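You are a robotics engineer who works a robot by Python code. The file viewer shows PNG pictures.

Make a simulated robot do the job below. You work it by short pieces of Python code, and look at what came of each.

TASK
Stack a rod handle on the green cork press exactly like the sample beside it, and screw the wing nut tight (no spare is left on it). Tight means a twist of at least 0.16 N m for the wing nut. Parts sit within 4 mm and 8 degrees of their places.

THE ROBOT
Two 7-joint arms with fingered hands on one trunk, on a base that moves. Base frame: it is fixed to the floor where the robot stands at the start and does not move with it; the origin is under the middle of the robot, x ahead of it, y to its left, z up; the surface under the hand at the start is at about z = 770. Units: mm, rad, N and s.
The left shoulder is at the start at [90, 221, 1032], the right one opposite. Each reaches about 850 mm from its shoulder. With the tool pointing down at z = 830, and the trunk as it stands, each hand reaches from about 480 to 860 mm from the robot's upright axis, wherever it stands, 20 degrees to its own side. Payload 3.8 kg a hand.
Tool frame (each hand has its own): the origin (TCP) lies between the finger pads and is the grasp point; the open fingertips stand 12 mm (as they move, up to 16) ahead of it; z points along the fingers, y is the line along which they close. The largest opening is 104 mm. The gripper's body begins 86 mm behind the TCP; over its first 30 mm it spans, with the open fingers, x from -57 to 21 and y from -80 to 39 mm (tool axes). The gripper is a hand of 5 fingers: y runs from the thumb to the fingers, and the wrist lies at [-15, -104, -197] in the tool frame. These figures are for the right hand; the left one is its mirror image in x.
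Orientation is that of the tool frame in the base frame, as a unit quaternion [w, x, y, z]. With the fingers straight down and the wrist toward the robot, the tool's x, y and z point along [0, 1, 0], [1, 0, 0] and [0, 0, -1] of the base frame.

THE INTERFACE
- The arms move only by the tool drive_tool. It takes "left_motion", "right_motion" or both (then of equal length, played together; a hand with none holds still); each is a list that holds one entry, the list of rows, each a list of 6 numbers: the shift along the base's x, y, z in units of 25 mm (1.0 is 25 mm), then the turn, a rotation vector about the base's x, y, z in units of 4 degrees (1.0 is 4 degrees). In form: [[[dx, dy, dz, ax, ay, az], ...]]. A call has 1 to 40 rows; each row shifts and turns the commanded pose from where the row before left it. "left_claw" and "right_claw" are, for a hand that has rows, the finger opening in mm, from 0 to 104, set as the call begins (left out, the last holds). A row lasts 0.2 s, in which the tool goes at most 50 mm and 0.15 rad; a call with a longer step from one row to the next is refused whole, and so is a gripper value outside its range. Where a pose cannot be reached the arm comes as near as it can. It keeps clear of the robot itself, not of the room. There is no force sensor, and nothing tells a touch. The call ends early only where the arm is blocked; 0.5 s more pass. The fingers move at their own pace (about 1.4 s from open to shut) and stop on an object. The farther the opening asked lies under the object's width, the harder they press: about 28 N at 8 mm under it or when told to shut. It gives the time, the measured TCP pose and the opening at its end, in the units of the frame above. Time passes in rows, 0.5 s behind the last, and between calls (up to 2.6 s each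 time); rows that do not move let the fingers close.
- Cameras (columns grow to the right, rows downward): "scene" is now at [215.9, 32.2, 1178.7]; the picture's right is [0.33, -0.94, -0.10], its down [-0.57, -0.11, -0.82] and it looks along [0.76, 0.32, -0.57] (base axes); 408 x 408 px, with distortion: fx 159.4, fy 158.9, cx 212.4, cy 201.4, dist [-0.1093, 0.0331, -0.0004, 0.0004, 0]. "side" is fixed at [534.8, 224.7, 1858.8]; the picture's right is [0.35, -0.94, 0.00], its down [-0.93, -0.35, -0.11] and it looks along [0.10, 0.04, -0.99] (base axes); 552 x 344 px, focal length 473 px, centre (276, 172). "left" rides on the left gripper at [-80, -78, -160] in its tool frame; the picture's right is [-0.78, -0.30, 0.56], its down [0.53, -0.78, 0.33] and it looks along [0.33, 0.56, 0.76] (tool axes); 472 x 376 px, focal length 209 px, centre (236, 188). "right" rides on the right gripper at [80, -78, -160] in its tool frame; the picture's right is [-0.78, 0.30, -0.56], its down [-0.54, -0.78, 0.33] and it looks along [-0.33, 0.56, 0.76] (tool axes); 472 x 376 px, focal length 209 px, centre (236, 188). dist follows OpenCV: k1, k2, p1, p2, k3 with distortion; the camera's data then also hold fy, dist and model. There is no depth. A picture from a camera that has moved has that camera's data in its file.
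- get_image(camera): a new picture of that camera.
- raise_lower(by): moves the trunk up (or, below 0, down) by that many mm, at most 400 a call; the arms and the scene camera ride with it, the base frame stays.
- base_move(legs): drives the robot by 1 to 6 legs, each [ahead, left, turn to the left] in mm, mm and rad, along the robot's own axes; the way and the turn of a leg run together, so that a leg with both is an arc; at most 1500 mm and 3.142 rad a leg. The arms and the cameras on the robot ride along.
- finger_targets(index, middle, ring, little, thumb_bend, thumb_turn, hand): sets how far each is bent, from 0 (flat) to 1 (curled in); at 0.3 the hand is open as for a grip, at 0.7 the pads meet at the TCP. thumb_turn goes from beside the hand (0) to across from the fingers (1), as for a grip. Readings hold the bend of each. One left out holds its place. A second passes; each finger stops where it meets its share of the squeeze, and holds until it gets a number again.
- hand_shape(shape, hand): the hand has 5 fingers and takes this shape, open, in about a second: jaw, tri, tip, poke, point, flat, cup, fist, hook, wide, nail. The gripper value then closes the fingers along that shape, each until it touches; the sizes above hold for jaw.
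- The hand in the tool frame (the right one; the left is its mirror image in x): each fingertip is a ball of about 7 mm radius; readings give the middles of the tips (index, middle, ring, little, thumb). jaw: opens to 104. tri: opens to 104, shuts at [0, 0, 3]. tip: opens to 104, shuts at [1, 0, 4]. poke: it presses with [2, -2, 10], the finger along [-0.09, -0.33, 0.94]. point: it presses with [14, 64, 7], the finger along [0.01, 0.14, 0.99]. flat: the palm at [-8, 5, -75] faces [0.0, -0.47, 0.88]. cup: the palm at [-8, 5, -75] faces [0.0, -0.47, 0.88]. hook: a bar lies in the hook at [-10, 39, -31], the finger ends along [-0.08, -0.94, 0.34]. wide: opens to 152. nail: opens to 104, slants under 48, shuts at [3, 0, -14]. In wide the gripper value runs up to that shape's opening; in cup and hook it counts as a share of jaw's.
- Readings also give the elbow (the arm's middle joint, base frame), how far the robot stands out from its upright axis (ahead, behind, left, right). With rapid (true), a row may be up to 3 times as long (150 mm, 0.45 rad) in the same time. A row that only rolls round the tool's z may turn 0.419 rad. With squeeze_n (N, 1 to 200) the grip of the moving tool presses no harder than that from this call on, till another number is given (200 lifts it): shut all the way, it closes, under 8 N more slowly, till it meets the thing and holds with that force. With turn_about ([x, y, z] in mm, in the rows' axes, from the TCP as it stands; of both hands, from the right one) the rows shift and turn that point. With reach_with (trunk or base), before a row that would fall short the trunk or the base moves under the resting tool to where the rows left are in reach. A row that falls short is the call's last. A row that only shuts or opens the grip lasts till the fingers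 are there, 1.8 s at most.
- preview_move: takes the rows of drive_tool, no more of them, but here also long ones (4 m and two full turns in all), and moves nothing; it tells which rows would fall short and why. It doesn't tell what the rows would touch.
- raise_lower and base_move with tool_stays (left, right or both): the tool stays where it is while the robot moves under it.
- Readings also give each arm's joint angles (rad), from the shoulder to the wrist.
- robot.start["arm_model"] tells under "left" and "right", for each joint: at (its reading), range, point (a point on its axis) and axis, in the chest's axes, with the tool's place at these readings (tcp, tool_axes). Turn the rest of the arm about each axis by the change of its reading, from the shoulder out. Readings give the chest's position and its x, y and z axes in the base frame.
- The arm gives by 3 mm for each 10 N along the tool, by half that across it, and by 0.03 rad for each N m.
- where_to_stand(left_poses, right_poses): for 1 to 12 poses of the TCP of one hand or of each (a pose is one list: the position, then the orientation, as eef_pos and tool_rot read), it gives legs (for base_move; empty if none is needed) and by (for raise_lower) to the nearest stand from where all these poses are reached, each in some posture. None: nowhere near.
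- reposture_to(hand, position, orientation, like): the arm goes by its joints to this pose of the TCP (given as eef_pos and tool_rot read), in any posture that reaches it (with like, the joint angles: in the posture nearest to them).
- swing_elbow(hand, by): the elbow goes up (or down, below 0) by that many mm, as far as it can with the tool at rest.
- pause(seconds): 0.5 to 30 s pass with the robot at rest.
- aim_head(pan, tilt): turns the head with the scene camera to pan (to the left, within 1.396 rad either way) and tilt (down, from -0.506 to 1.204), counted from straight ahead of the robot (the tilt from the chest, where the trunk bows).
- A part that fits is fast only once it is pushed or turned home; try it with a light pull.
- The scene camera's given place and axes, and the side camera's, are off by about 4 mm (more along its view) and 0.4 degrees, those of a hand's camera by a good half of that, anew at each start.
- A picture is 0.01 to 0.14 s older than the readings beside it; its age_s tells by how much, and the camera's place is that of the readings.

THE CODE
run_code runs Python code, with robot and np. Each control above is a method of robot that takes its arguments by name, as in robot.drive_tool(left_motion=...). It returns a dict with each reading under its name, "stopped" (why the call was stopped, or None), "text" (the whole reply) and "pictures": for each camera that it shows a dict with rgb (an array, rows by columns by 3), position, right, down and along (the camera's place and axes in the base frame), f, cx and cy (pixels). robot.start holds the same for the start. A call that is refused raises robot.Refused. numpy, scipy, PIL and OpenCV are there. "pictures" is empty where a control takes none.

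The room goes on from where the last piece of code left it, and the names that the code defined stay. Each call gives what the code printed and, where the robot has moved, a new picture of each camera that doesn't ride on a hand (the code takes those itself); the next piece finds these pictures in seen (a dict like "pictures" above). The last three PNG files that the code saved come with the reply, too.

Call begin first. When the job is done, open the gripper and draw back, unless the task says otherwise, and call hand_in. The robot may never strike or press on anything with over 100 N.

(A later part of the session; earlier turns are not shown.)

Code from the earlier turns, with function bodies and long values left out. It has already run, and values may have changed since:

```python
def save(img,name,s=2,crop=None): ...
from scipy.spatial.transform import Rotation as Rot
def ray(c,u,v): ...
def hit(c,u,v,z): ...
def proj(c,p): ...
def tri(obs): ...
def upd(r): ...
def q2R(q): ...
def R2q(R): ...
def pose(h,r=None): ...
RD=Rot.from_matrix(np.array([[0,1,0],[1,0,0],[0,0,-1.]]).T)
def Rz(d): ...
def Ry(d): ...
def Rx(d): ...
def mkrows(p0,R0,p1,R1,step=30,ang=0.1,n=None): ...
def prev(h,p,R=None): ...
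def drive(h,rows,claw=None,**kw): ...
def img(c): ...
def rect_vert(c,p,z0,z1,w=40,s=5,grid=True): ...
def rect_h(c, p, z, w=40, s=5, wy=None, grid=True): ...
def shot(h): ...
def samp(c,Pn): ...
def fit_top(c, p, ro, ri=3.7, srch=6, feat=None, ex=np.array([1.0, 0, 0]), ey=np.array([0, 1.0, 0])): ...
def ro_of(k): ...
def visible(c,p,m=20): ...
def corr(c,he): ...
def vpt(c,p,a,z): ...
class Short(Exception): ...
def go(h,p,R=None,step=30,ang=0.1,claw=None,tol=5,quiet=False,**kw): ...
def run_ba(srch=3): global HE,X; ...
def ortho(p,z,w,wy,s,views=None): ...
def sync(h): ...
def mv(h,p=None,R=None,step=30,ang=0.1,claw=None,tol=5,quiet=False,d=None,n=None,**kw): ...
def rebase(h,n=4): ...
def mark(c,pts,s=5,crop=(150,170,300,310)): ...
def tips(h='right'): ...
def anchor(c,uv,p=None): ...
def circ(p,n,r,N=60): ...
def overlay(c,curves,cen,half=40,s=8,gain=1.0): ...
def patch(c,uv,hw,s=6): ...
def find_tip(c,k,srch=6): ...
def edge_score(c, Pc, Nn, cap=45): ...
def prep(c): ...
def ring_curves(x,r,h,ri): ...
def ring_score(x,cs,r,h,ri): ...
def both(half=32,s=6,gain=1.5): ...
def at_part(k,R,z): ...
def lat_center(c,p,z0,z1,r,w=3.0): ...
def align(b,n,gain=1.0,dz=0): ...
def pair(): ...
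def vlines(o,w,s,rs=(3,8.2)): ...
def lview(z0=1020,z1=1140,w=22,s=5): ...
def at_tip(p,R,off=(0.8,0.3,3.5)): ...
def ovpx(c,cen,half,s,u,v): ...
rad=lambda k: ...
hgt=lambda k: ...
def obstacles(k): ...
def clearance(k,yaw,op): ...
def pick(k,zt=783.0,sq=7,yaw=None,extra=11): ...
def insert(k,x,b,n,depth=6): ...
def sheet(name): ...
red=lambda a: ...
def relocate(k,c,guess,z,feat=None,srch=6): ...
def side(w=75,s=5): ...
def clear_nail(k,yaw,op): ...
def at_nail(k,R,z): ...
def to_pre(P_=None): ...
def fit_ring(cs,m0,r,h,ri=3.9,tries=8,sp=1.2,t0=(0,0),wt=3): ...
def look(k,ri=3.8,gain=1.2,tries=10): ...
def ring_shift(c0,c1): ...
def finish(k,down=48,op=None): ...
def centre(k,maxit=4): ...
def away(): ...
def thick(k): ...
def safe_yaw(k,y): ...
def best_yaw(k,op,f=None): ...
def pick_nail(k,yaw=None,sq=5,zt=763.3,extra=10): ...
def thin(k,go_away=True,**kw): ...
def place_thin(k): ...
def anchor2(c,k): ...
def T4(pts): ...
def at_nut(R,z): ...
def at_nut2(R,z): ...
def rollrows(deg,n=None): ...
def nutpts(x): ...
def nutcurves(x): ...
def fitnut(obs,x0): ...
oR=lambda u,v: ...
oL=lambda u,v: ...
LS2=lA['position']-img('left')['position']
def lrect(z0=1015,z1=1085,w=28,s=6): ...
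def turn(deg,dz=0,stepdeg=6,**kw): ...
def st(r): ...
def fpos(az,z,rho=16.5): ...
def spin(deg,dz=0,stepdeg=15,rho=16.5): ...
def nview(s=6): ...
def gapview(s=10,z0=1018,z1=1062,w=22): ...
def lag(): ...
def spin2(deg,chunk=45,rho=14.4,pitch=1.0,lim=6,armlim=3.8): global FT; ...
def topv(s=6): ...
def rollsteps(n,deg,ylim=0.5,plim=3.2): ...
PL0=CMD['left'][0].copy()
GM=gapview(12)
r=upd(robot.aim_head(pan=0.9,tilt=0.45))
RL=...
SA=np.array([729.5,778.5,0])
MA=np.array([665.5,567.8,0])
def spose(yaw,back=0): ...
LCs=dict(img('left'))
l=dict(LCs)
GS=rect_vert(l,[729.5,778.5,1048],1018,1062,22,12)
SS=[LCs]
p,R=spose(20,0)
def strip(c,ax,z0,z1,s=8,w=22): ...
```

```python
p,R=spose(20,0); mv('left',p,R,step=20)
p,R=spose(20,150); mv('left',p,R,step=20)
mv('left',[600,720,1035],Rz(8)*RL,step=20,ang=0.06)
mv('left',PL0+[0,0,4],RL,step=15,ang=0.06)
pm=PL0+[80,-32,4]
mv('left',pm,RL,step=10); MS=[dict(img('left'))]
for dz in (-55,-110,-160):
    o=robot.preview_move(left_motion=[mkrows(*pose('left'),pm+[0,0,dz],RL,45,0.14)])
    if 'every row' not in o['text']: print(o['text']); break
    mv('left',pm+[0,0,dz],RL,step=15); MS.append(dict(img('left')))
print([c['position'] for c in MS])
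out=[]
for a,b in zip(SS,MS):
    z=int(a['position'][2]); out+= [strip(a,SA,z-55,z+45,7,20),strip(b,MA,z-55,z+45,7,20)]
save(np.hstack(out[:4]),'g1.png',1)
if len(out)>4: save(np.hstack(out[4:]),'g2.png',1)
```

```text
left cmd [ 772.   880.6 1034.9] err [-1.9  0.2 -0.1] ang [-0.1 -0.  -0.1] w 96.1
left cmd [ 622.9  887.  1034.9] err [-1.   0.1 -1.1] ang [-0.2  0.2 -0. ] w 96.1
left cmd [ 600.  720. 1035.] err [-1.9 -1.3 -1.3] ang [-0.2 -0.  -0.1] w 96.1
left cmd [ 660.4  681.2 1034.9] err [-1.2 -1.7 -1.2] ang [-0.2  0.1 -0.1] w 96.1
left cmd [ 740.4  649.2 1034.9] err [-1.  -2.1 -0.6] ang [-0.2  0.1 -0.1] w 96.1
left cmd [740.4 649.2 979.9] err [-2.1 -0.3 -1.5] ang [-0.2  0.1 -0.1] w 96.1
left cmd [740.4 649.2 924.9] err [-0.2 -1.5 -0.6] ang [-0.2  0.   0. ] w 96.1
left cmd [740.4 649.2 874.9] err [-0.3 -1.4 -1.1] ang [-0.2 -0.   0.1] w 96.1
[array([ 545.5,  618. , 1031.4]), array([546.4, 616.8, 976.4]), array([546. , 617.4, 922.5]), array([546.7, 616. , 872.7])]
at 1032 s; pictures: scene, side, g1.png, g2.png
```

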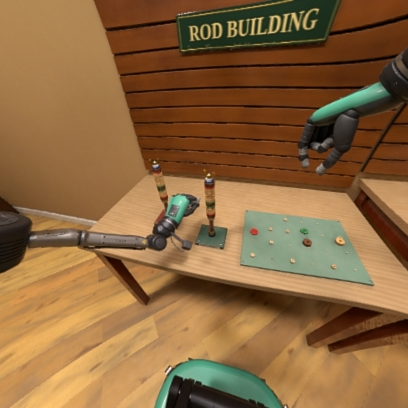

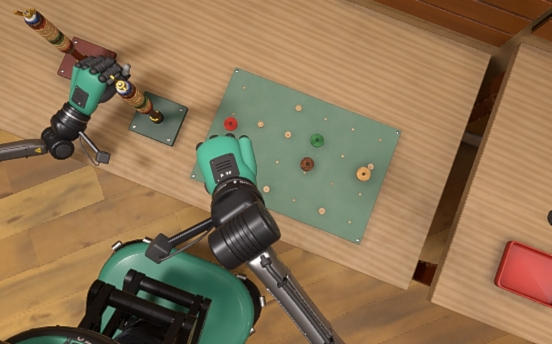

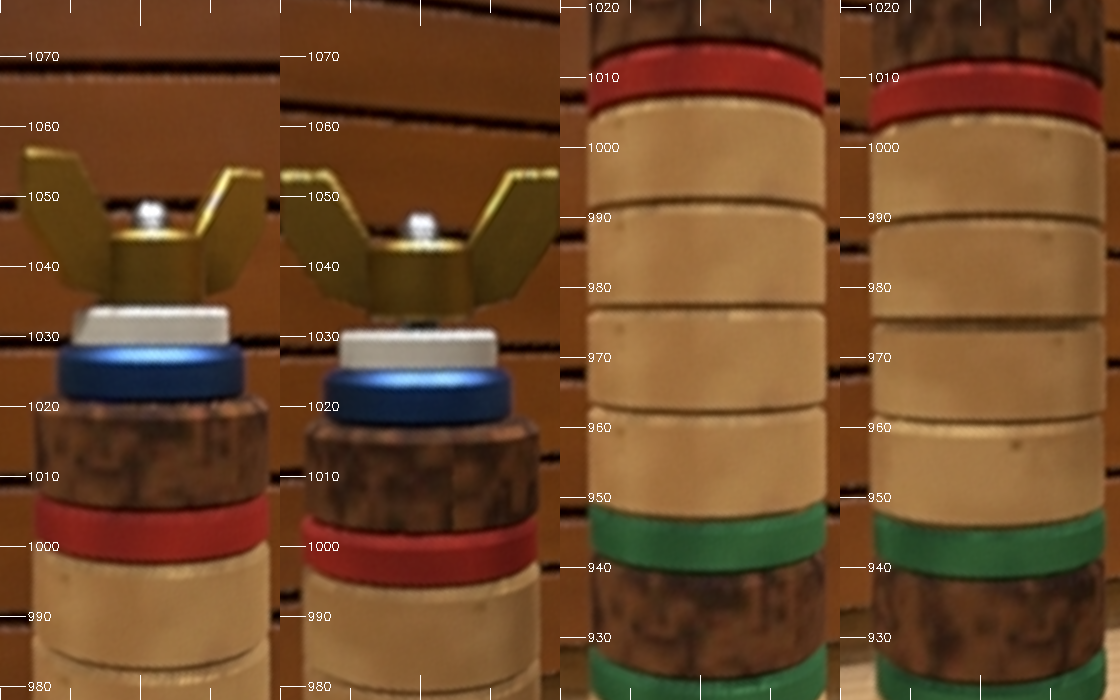

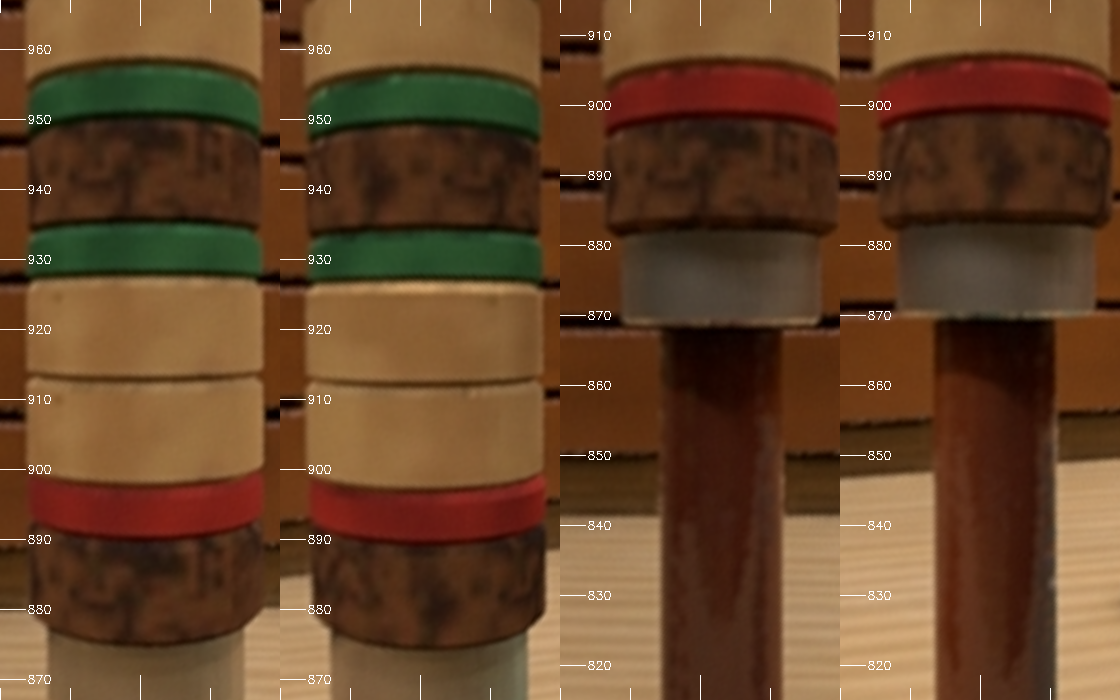

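```python
mv('left',pm,RL,step=20)
mv('left',PL0+[0,0,4],RL,step=15)
mv('left',[585,740,1060],Rz(12)*RL,step=15,ang=0.06)
o=prev('left',[520,830,1100],Rz(30)*RL)
if 'every row' in o['text']: mv('left',[520,830,1100],Rz(30)*RL,step=20,ang=0.06)
mv('right',[540,250,1110],Rz(30)*RD,step=25,ang=0.08)
r=upd(robot.hand_shape(shape='jaw',hand='right')); r=upd(robot.hand_shape(shape='jaw',hand='left'))
upd(robot.aim_head(pan=0.0,tilt=0.5))
print(r['left_width'],r['right_width'],r['left_eef_pos'],r['right_eef_pos'])
save(img('scene'),'s.png',3,crop=(80,120,360,290)); save(img('side'),'d.png',2); save(img('right'),'r.png',2)
```

```text
left cmd [ 740.4  649.2 1034.9] err [-1.6 -0.7 -1.8] ang [-0.2  0.   0. ] w 96.1
left cmd [ 660.4  681.2 1034.9] err [ 1.6 -0.9 -1.1] ang [-0.1  0.   0.1] w 96.1
left cmd [ 585.  740. 1060.] err [11.2 -8.6 -5.6] ang [-0.1  0.  -2.1] w 96.1
t: 1037.5
left_eef_pos: [596.2, 731.4, 1054.4]
left_tool_rot: [0.395, 0.624, 0.57, 0.361]
left_width: 96.1
left_shape: fist
left_bend: [1.0, 1.0, 1.0, 1.0, 0.86, 0.85]
left_fingertips: [[-6.5, -5.1, -58.4], [9.3, -7.1, -57.5], [25.2, -8.4, -63.0], [36.9, -10.2, -67.0], [-20.0, 18.1, -20.1]]
left_joint angles: [1.726, 1.796, -1.874, 2.517, -0.784, -0.757, 2.089]
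left_elbow: [120.8, 962.7, 1112.0]
left hand out of reach, approached as far as the arm can: row 7 (row 7: joint 4 at its end (1 is at the shoulder); short by 16.0 mm and 0.035 rad)
right_eef_pos: [579.9, 331.6, 1130.9]
right_tool_rot: [0.002, 0.422, 0.906, -0.001]
right_width: 16.6
right_shape: fingers
right_bend: [0.62, 0.93, 0.95, 0.96, 0.64, 0.99]
right_fingertips: [[5.5, 17.4, 4.0], [-8.5, -5.4, -47.2], [-25.1, -6.8, -54.9], [-35.7, -7.9, -62.3], [5.2, -15.5, 3.0]]
right_joint angles: [2.307, 0.97, -1.606, 1.916, 1.831, -1.246, 0.312]
right_elbow: [319.3, 3.9, 1221.5]
left joints allow a turn about the tool's z of: [0.524, 0.0]
trunk travel left (down, up): [-204.0, 252.0]
robot x, y, heading: [105.7, 450.4, 0.002]
stands out: [536.0, 378.0, 582.0, 512.0]
chest position: [119.3, 449.8, 1130.1]
chest axes: [[0.9855, 0.0015, -0.1694], [-0.0015, 1.0, 0.0], [0.1694, 0.0003, 0.9855]]
head pan, tilt: [0.201, 0.501]
Traceback (most recent call last):
  File "code139", line 3, in <module>
    mv('left',[585,740,1060],Rz(12)*RL,step=15,ang=0.06)
    ~~^^^^^^^^^^^^^^^^^^^^^^^^^^^^^^^^^^^^^^^^^^^^^^^^^^
  File "code18", line 20, in mv
    print(r['text']); sync(h); raise Short('fell short')
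                               ^^^^^^^^^^^^^^^^^^^^^^^^^
Short: fell short
at 1037 s; pictures: scene, side
```

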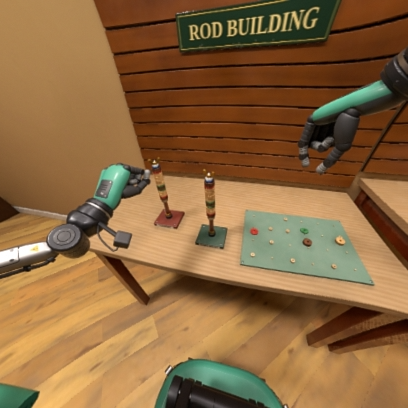

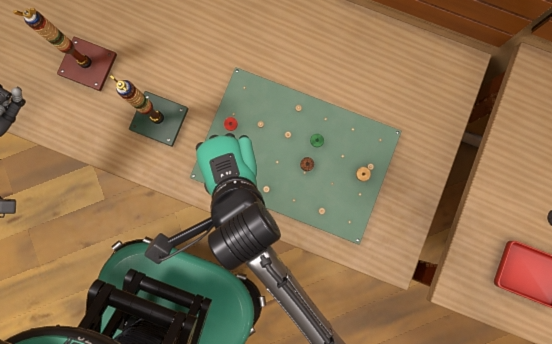

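```python
o=prev('left',[590,940,1080],Rz(28)*RL)
if 'every row' in o['text']: mv('left',[590,940,1080],Rz(28)*RL,step=20,ang=0.06)
o=prev('right',[580,250,1110],Rz(30)*RD)
if 'every row' in o['text']: mv('right',[580,250,1110],Rz(30)*RD,step=25,ang=0.08)
r=upd(robot.hand_shape(shape='jaw',hand='right')); r=upd(robot.hand_shape(shape='jaw',hand='left'))
r=upd(robot.aim_head(pan=0.0,tilt=0.5))
print(r['left_width'],r['right_width'],r['left_eef_pos'],r['right_eef_pos'])
save(img('scene'),'s.png',4,crop=(80,130,360,290)); save(img('side'),'d.png',2); save(img('right'),'r.png',2)
```

```text
every row is in reach
left fingertips at the last pose, as now bent (base frame): [[539.0, 921.0, 1101.0], [536.0, 935.0, 1098.0], [526.0, 950.0, 1099.0], [520.0, 960.0, 1100.0], [586.0, 917.0, 1105.0]]
left cmd [ 590.  940. 1080.] err [ 0.3 -1.2 -0.6] ang [-0.1 -0.3  0.1] w 96.1
every row is in reach
right fingertips at the last pose, as now bent (base frame): [[592.0, 263.0, 1107.0], [581.0, 239.0, 1157.0], [587.0, 224.0, 1165.0], [591.0, 214.0, 1172.0], [565.0, 246.0, 1108.0]]
right cmd [ 580.  250. 1110.] err [ 0.3 -0.6  2.5] ang [ 0.3 -0.3  0.3] w 16.6
98.0 97.0 [590.3, 938.7, 1079.4] [581.1, 250.2, 1111.5]
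at 1048 s; pictures: scene, side, s.png, d.png, r.png
```

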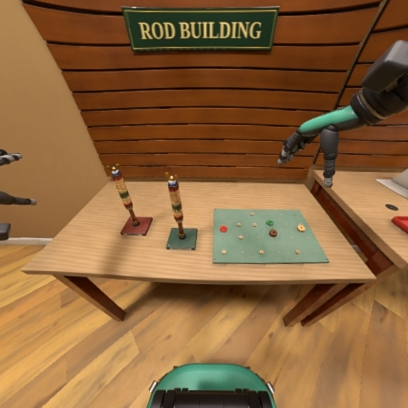

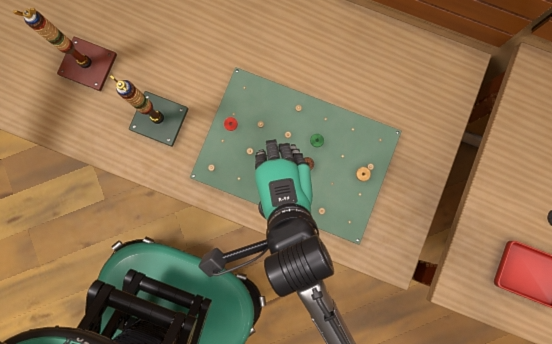

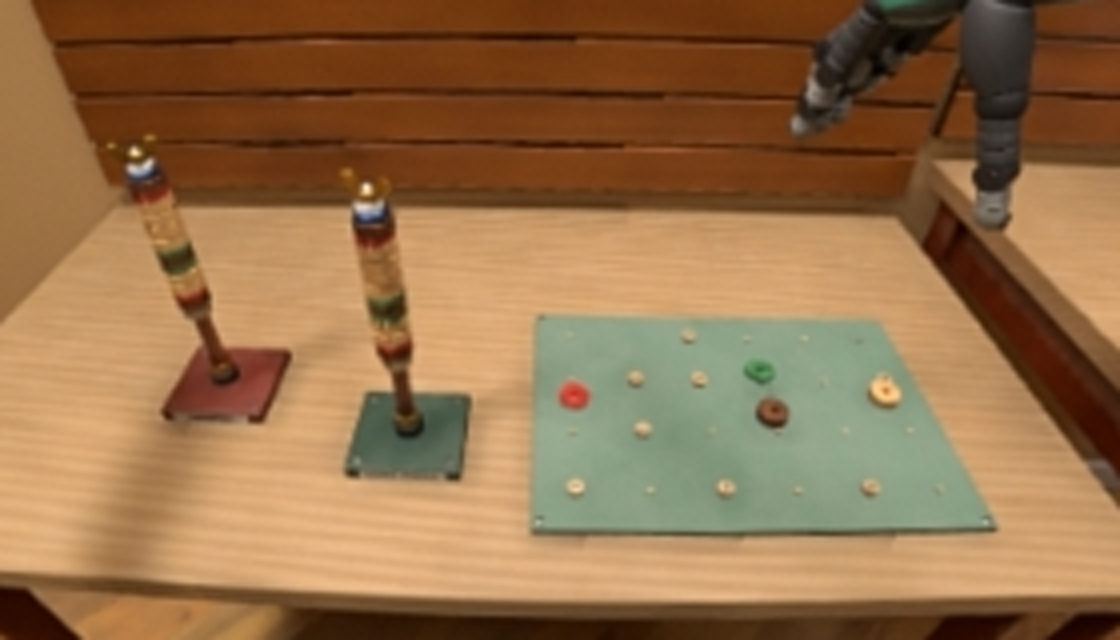

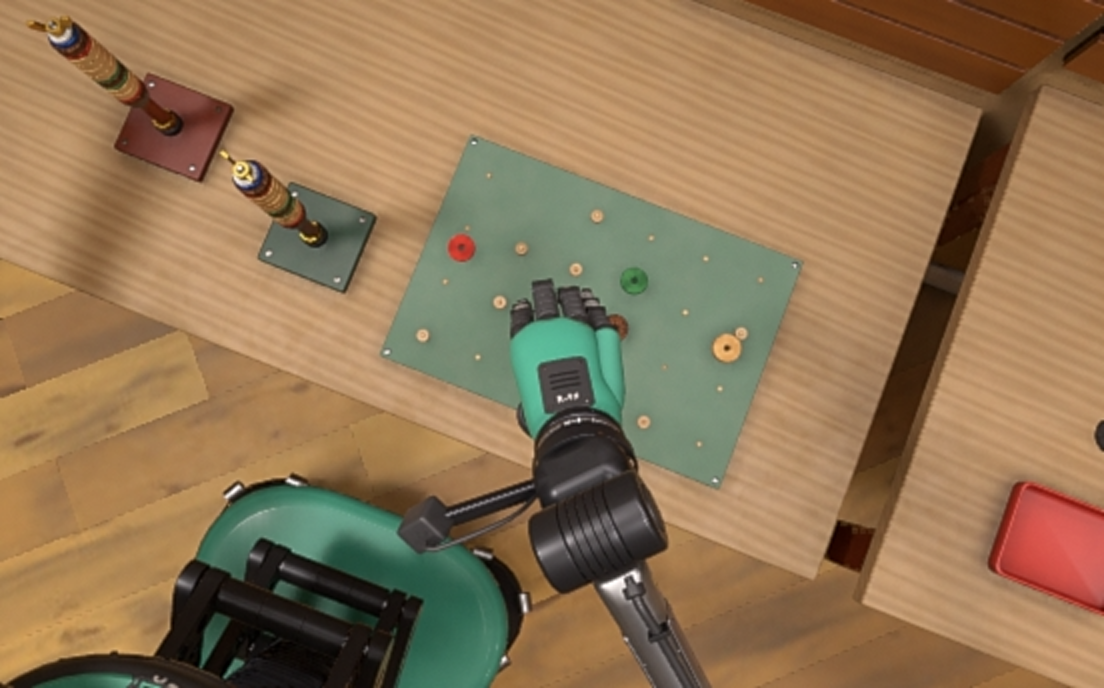

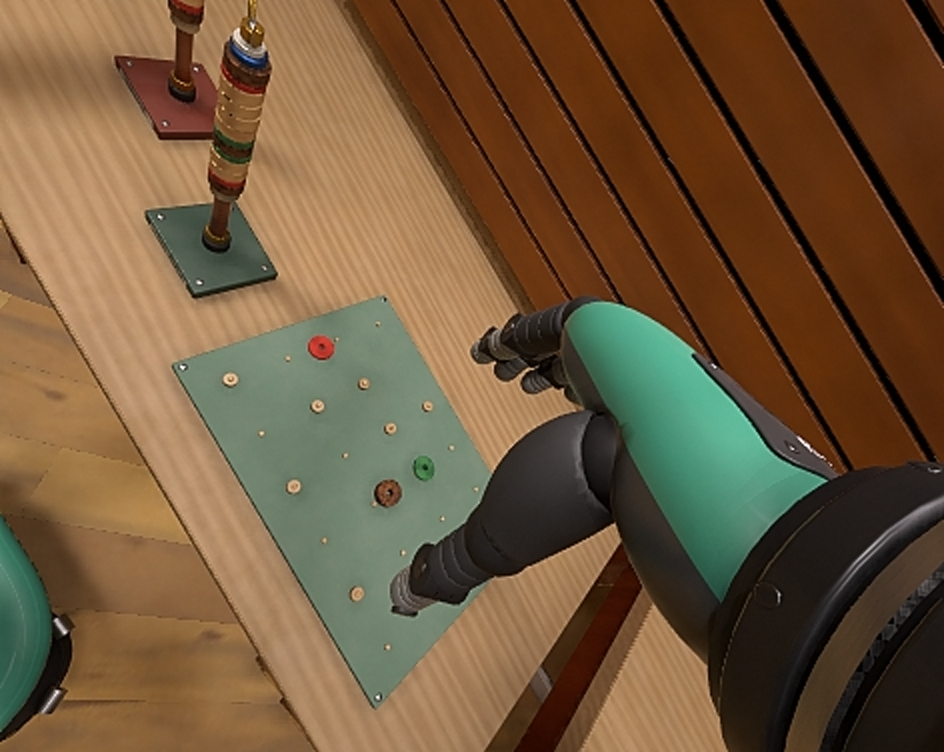

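Request:
hand_in()

```text
Handed in.
```

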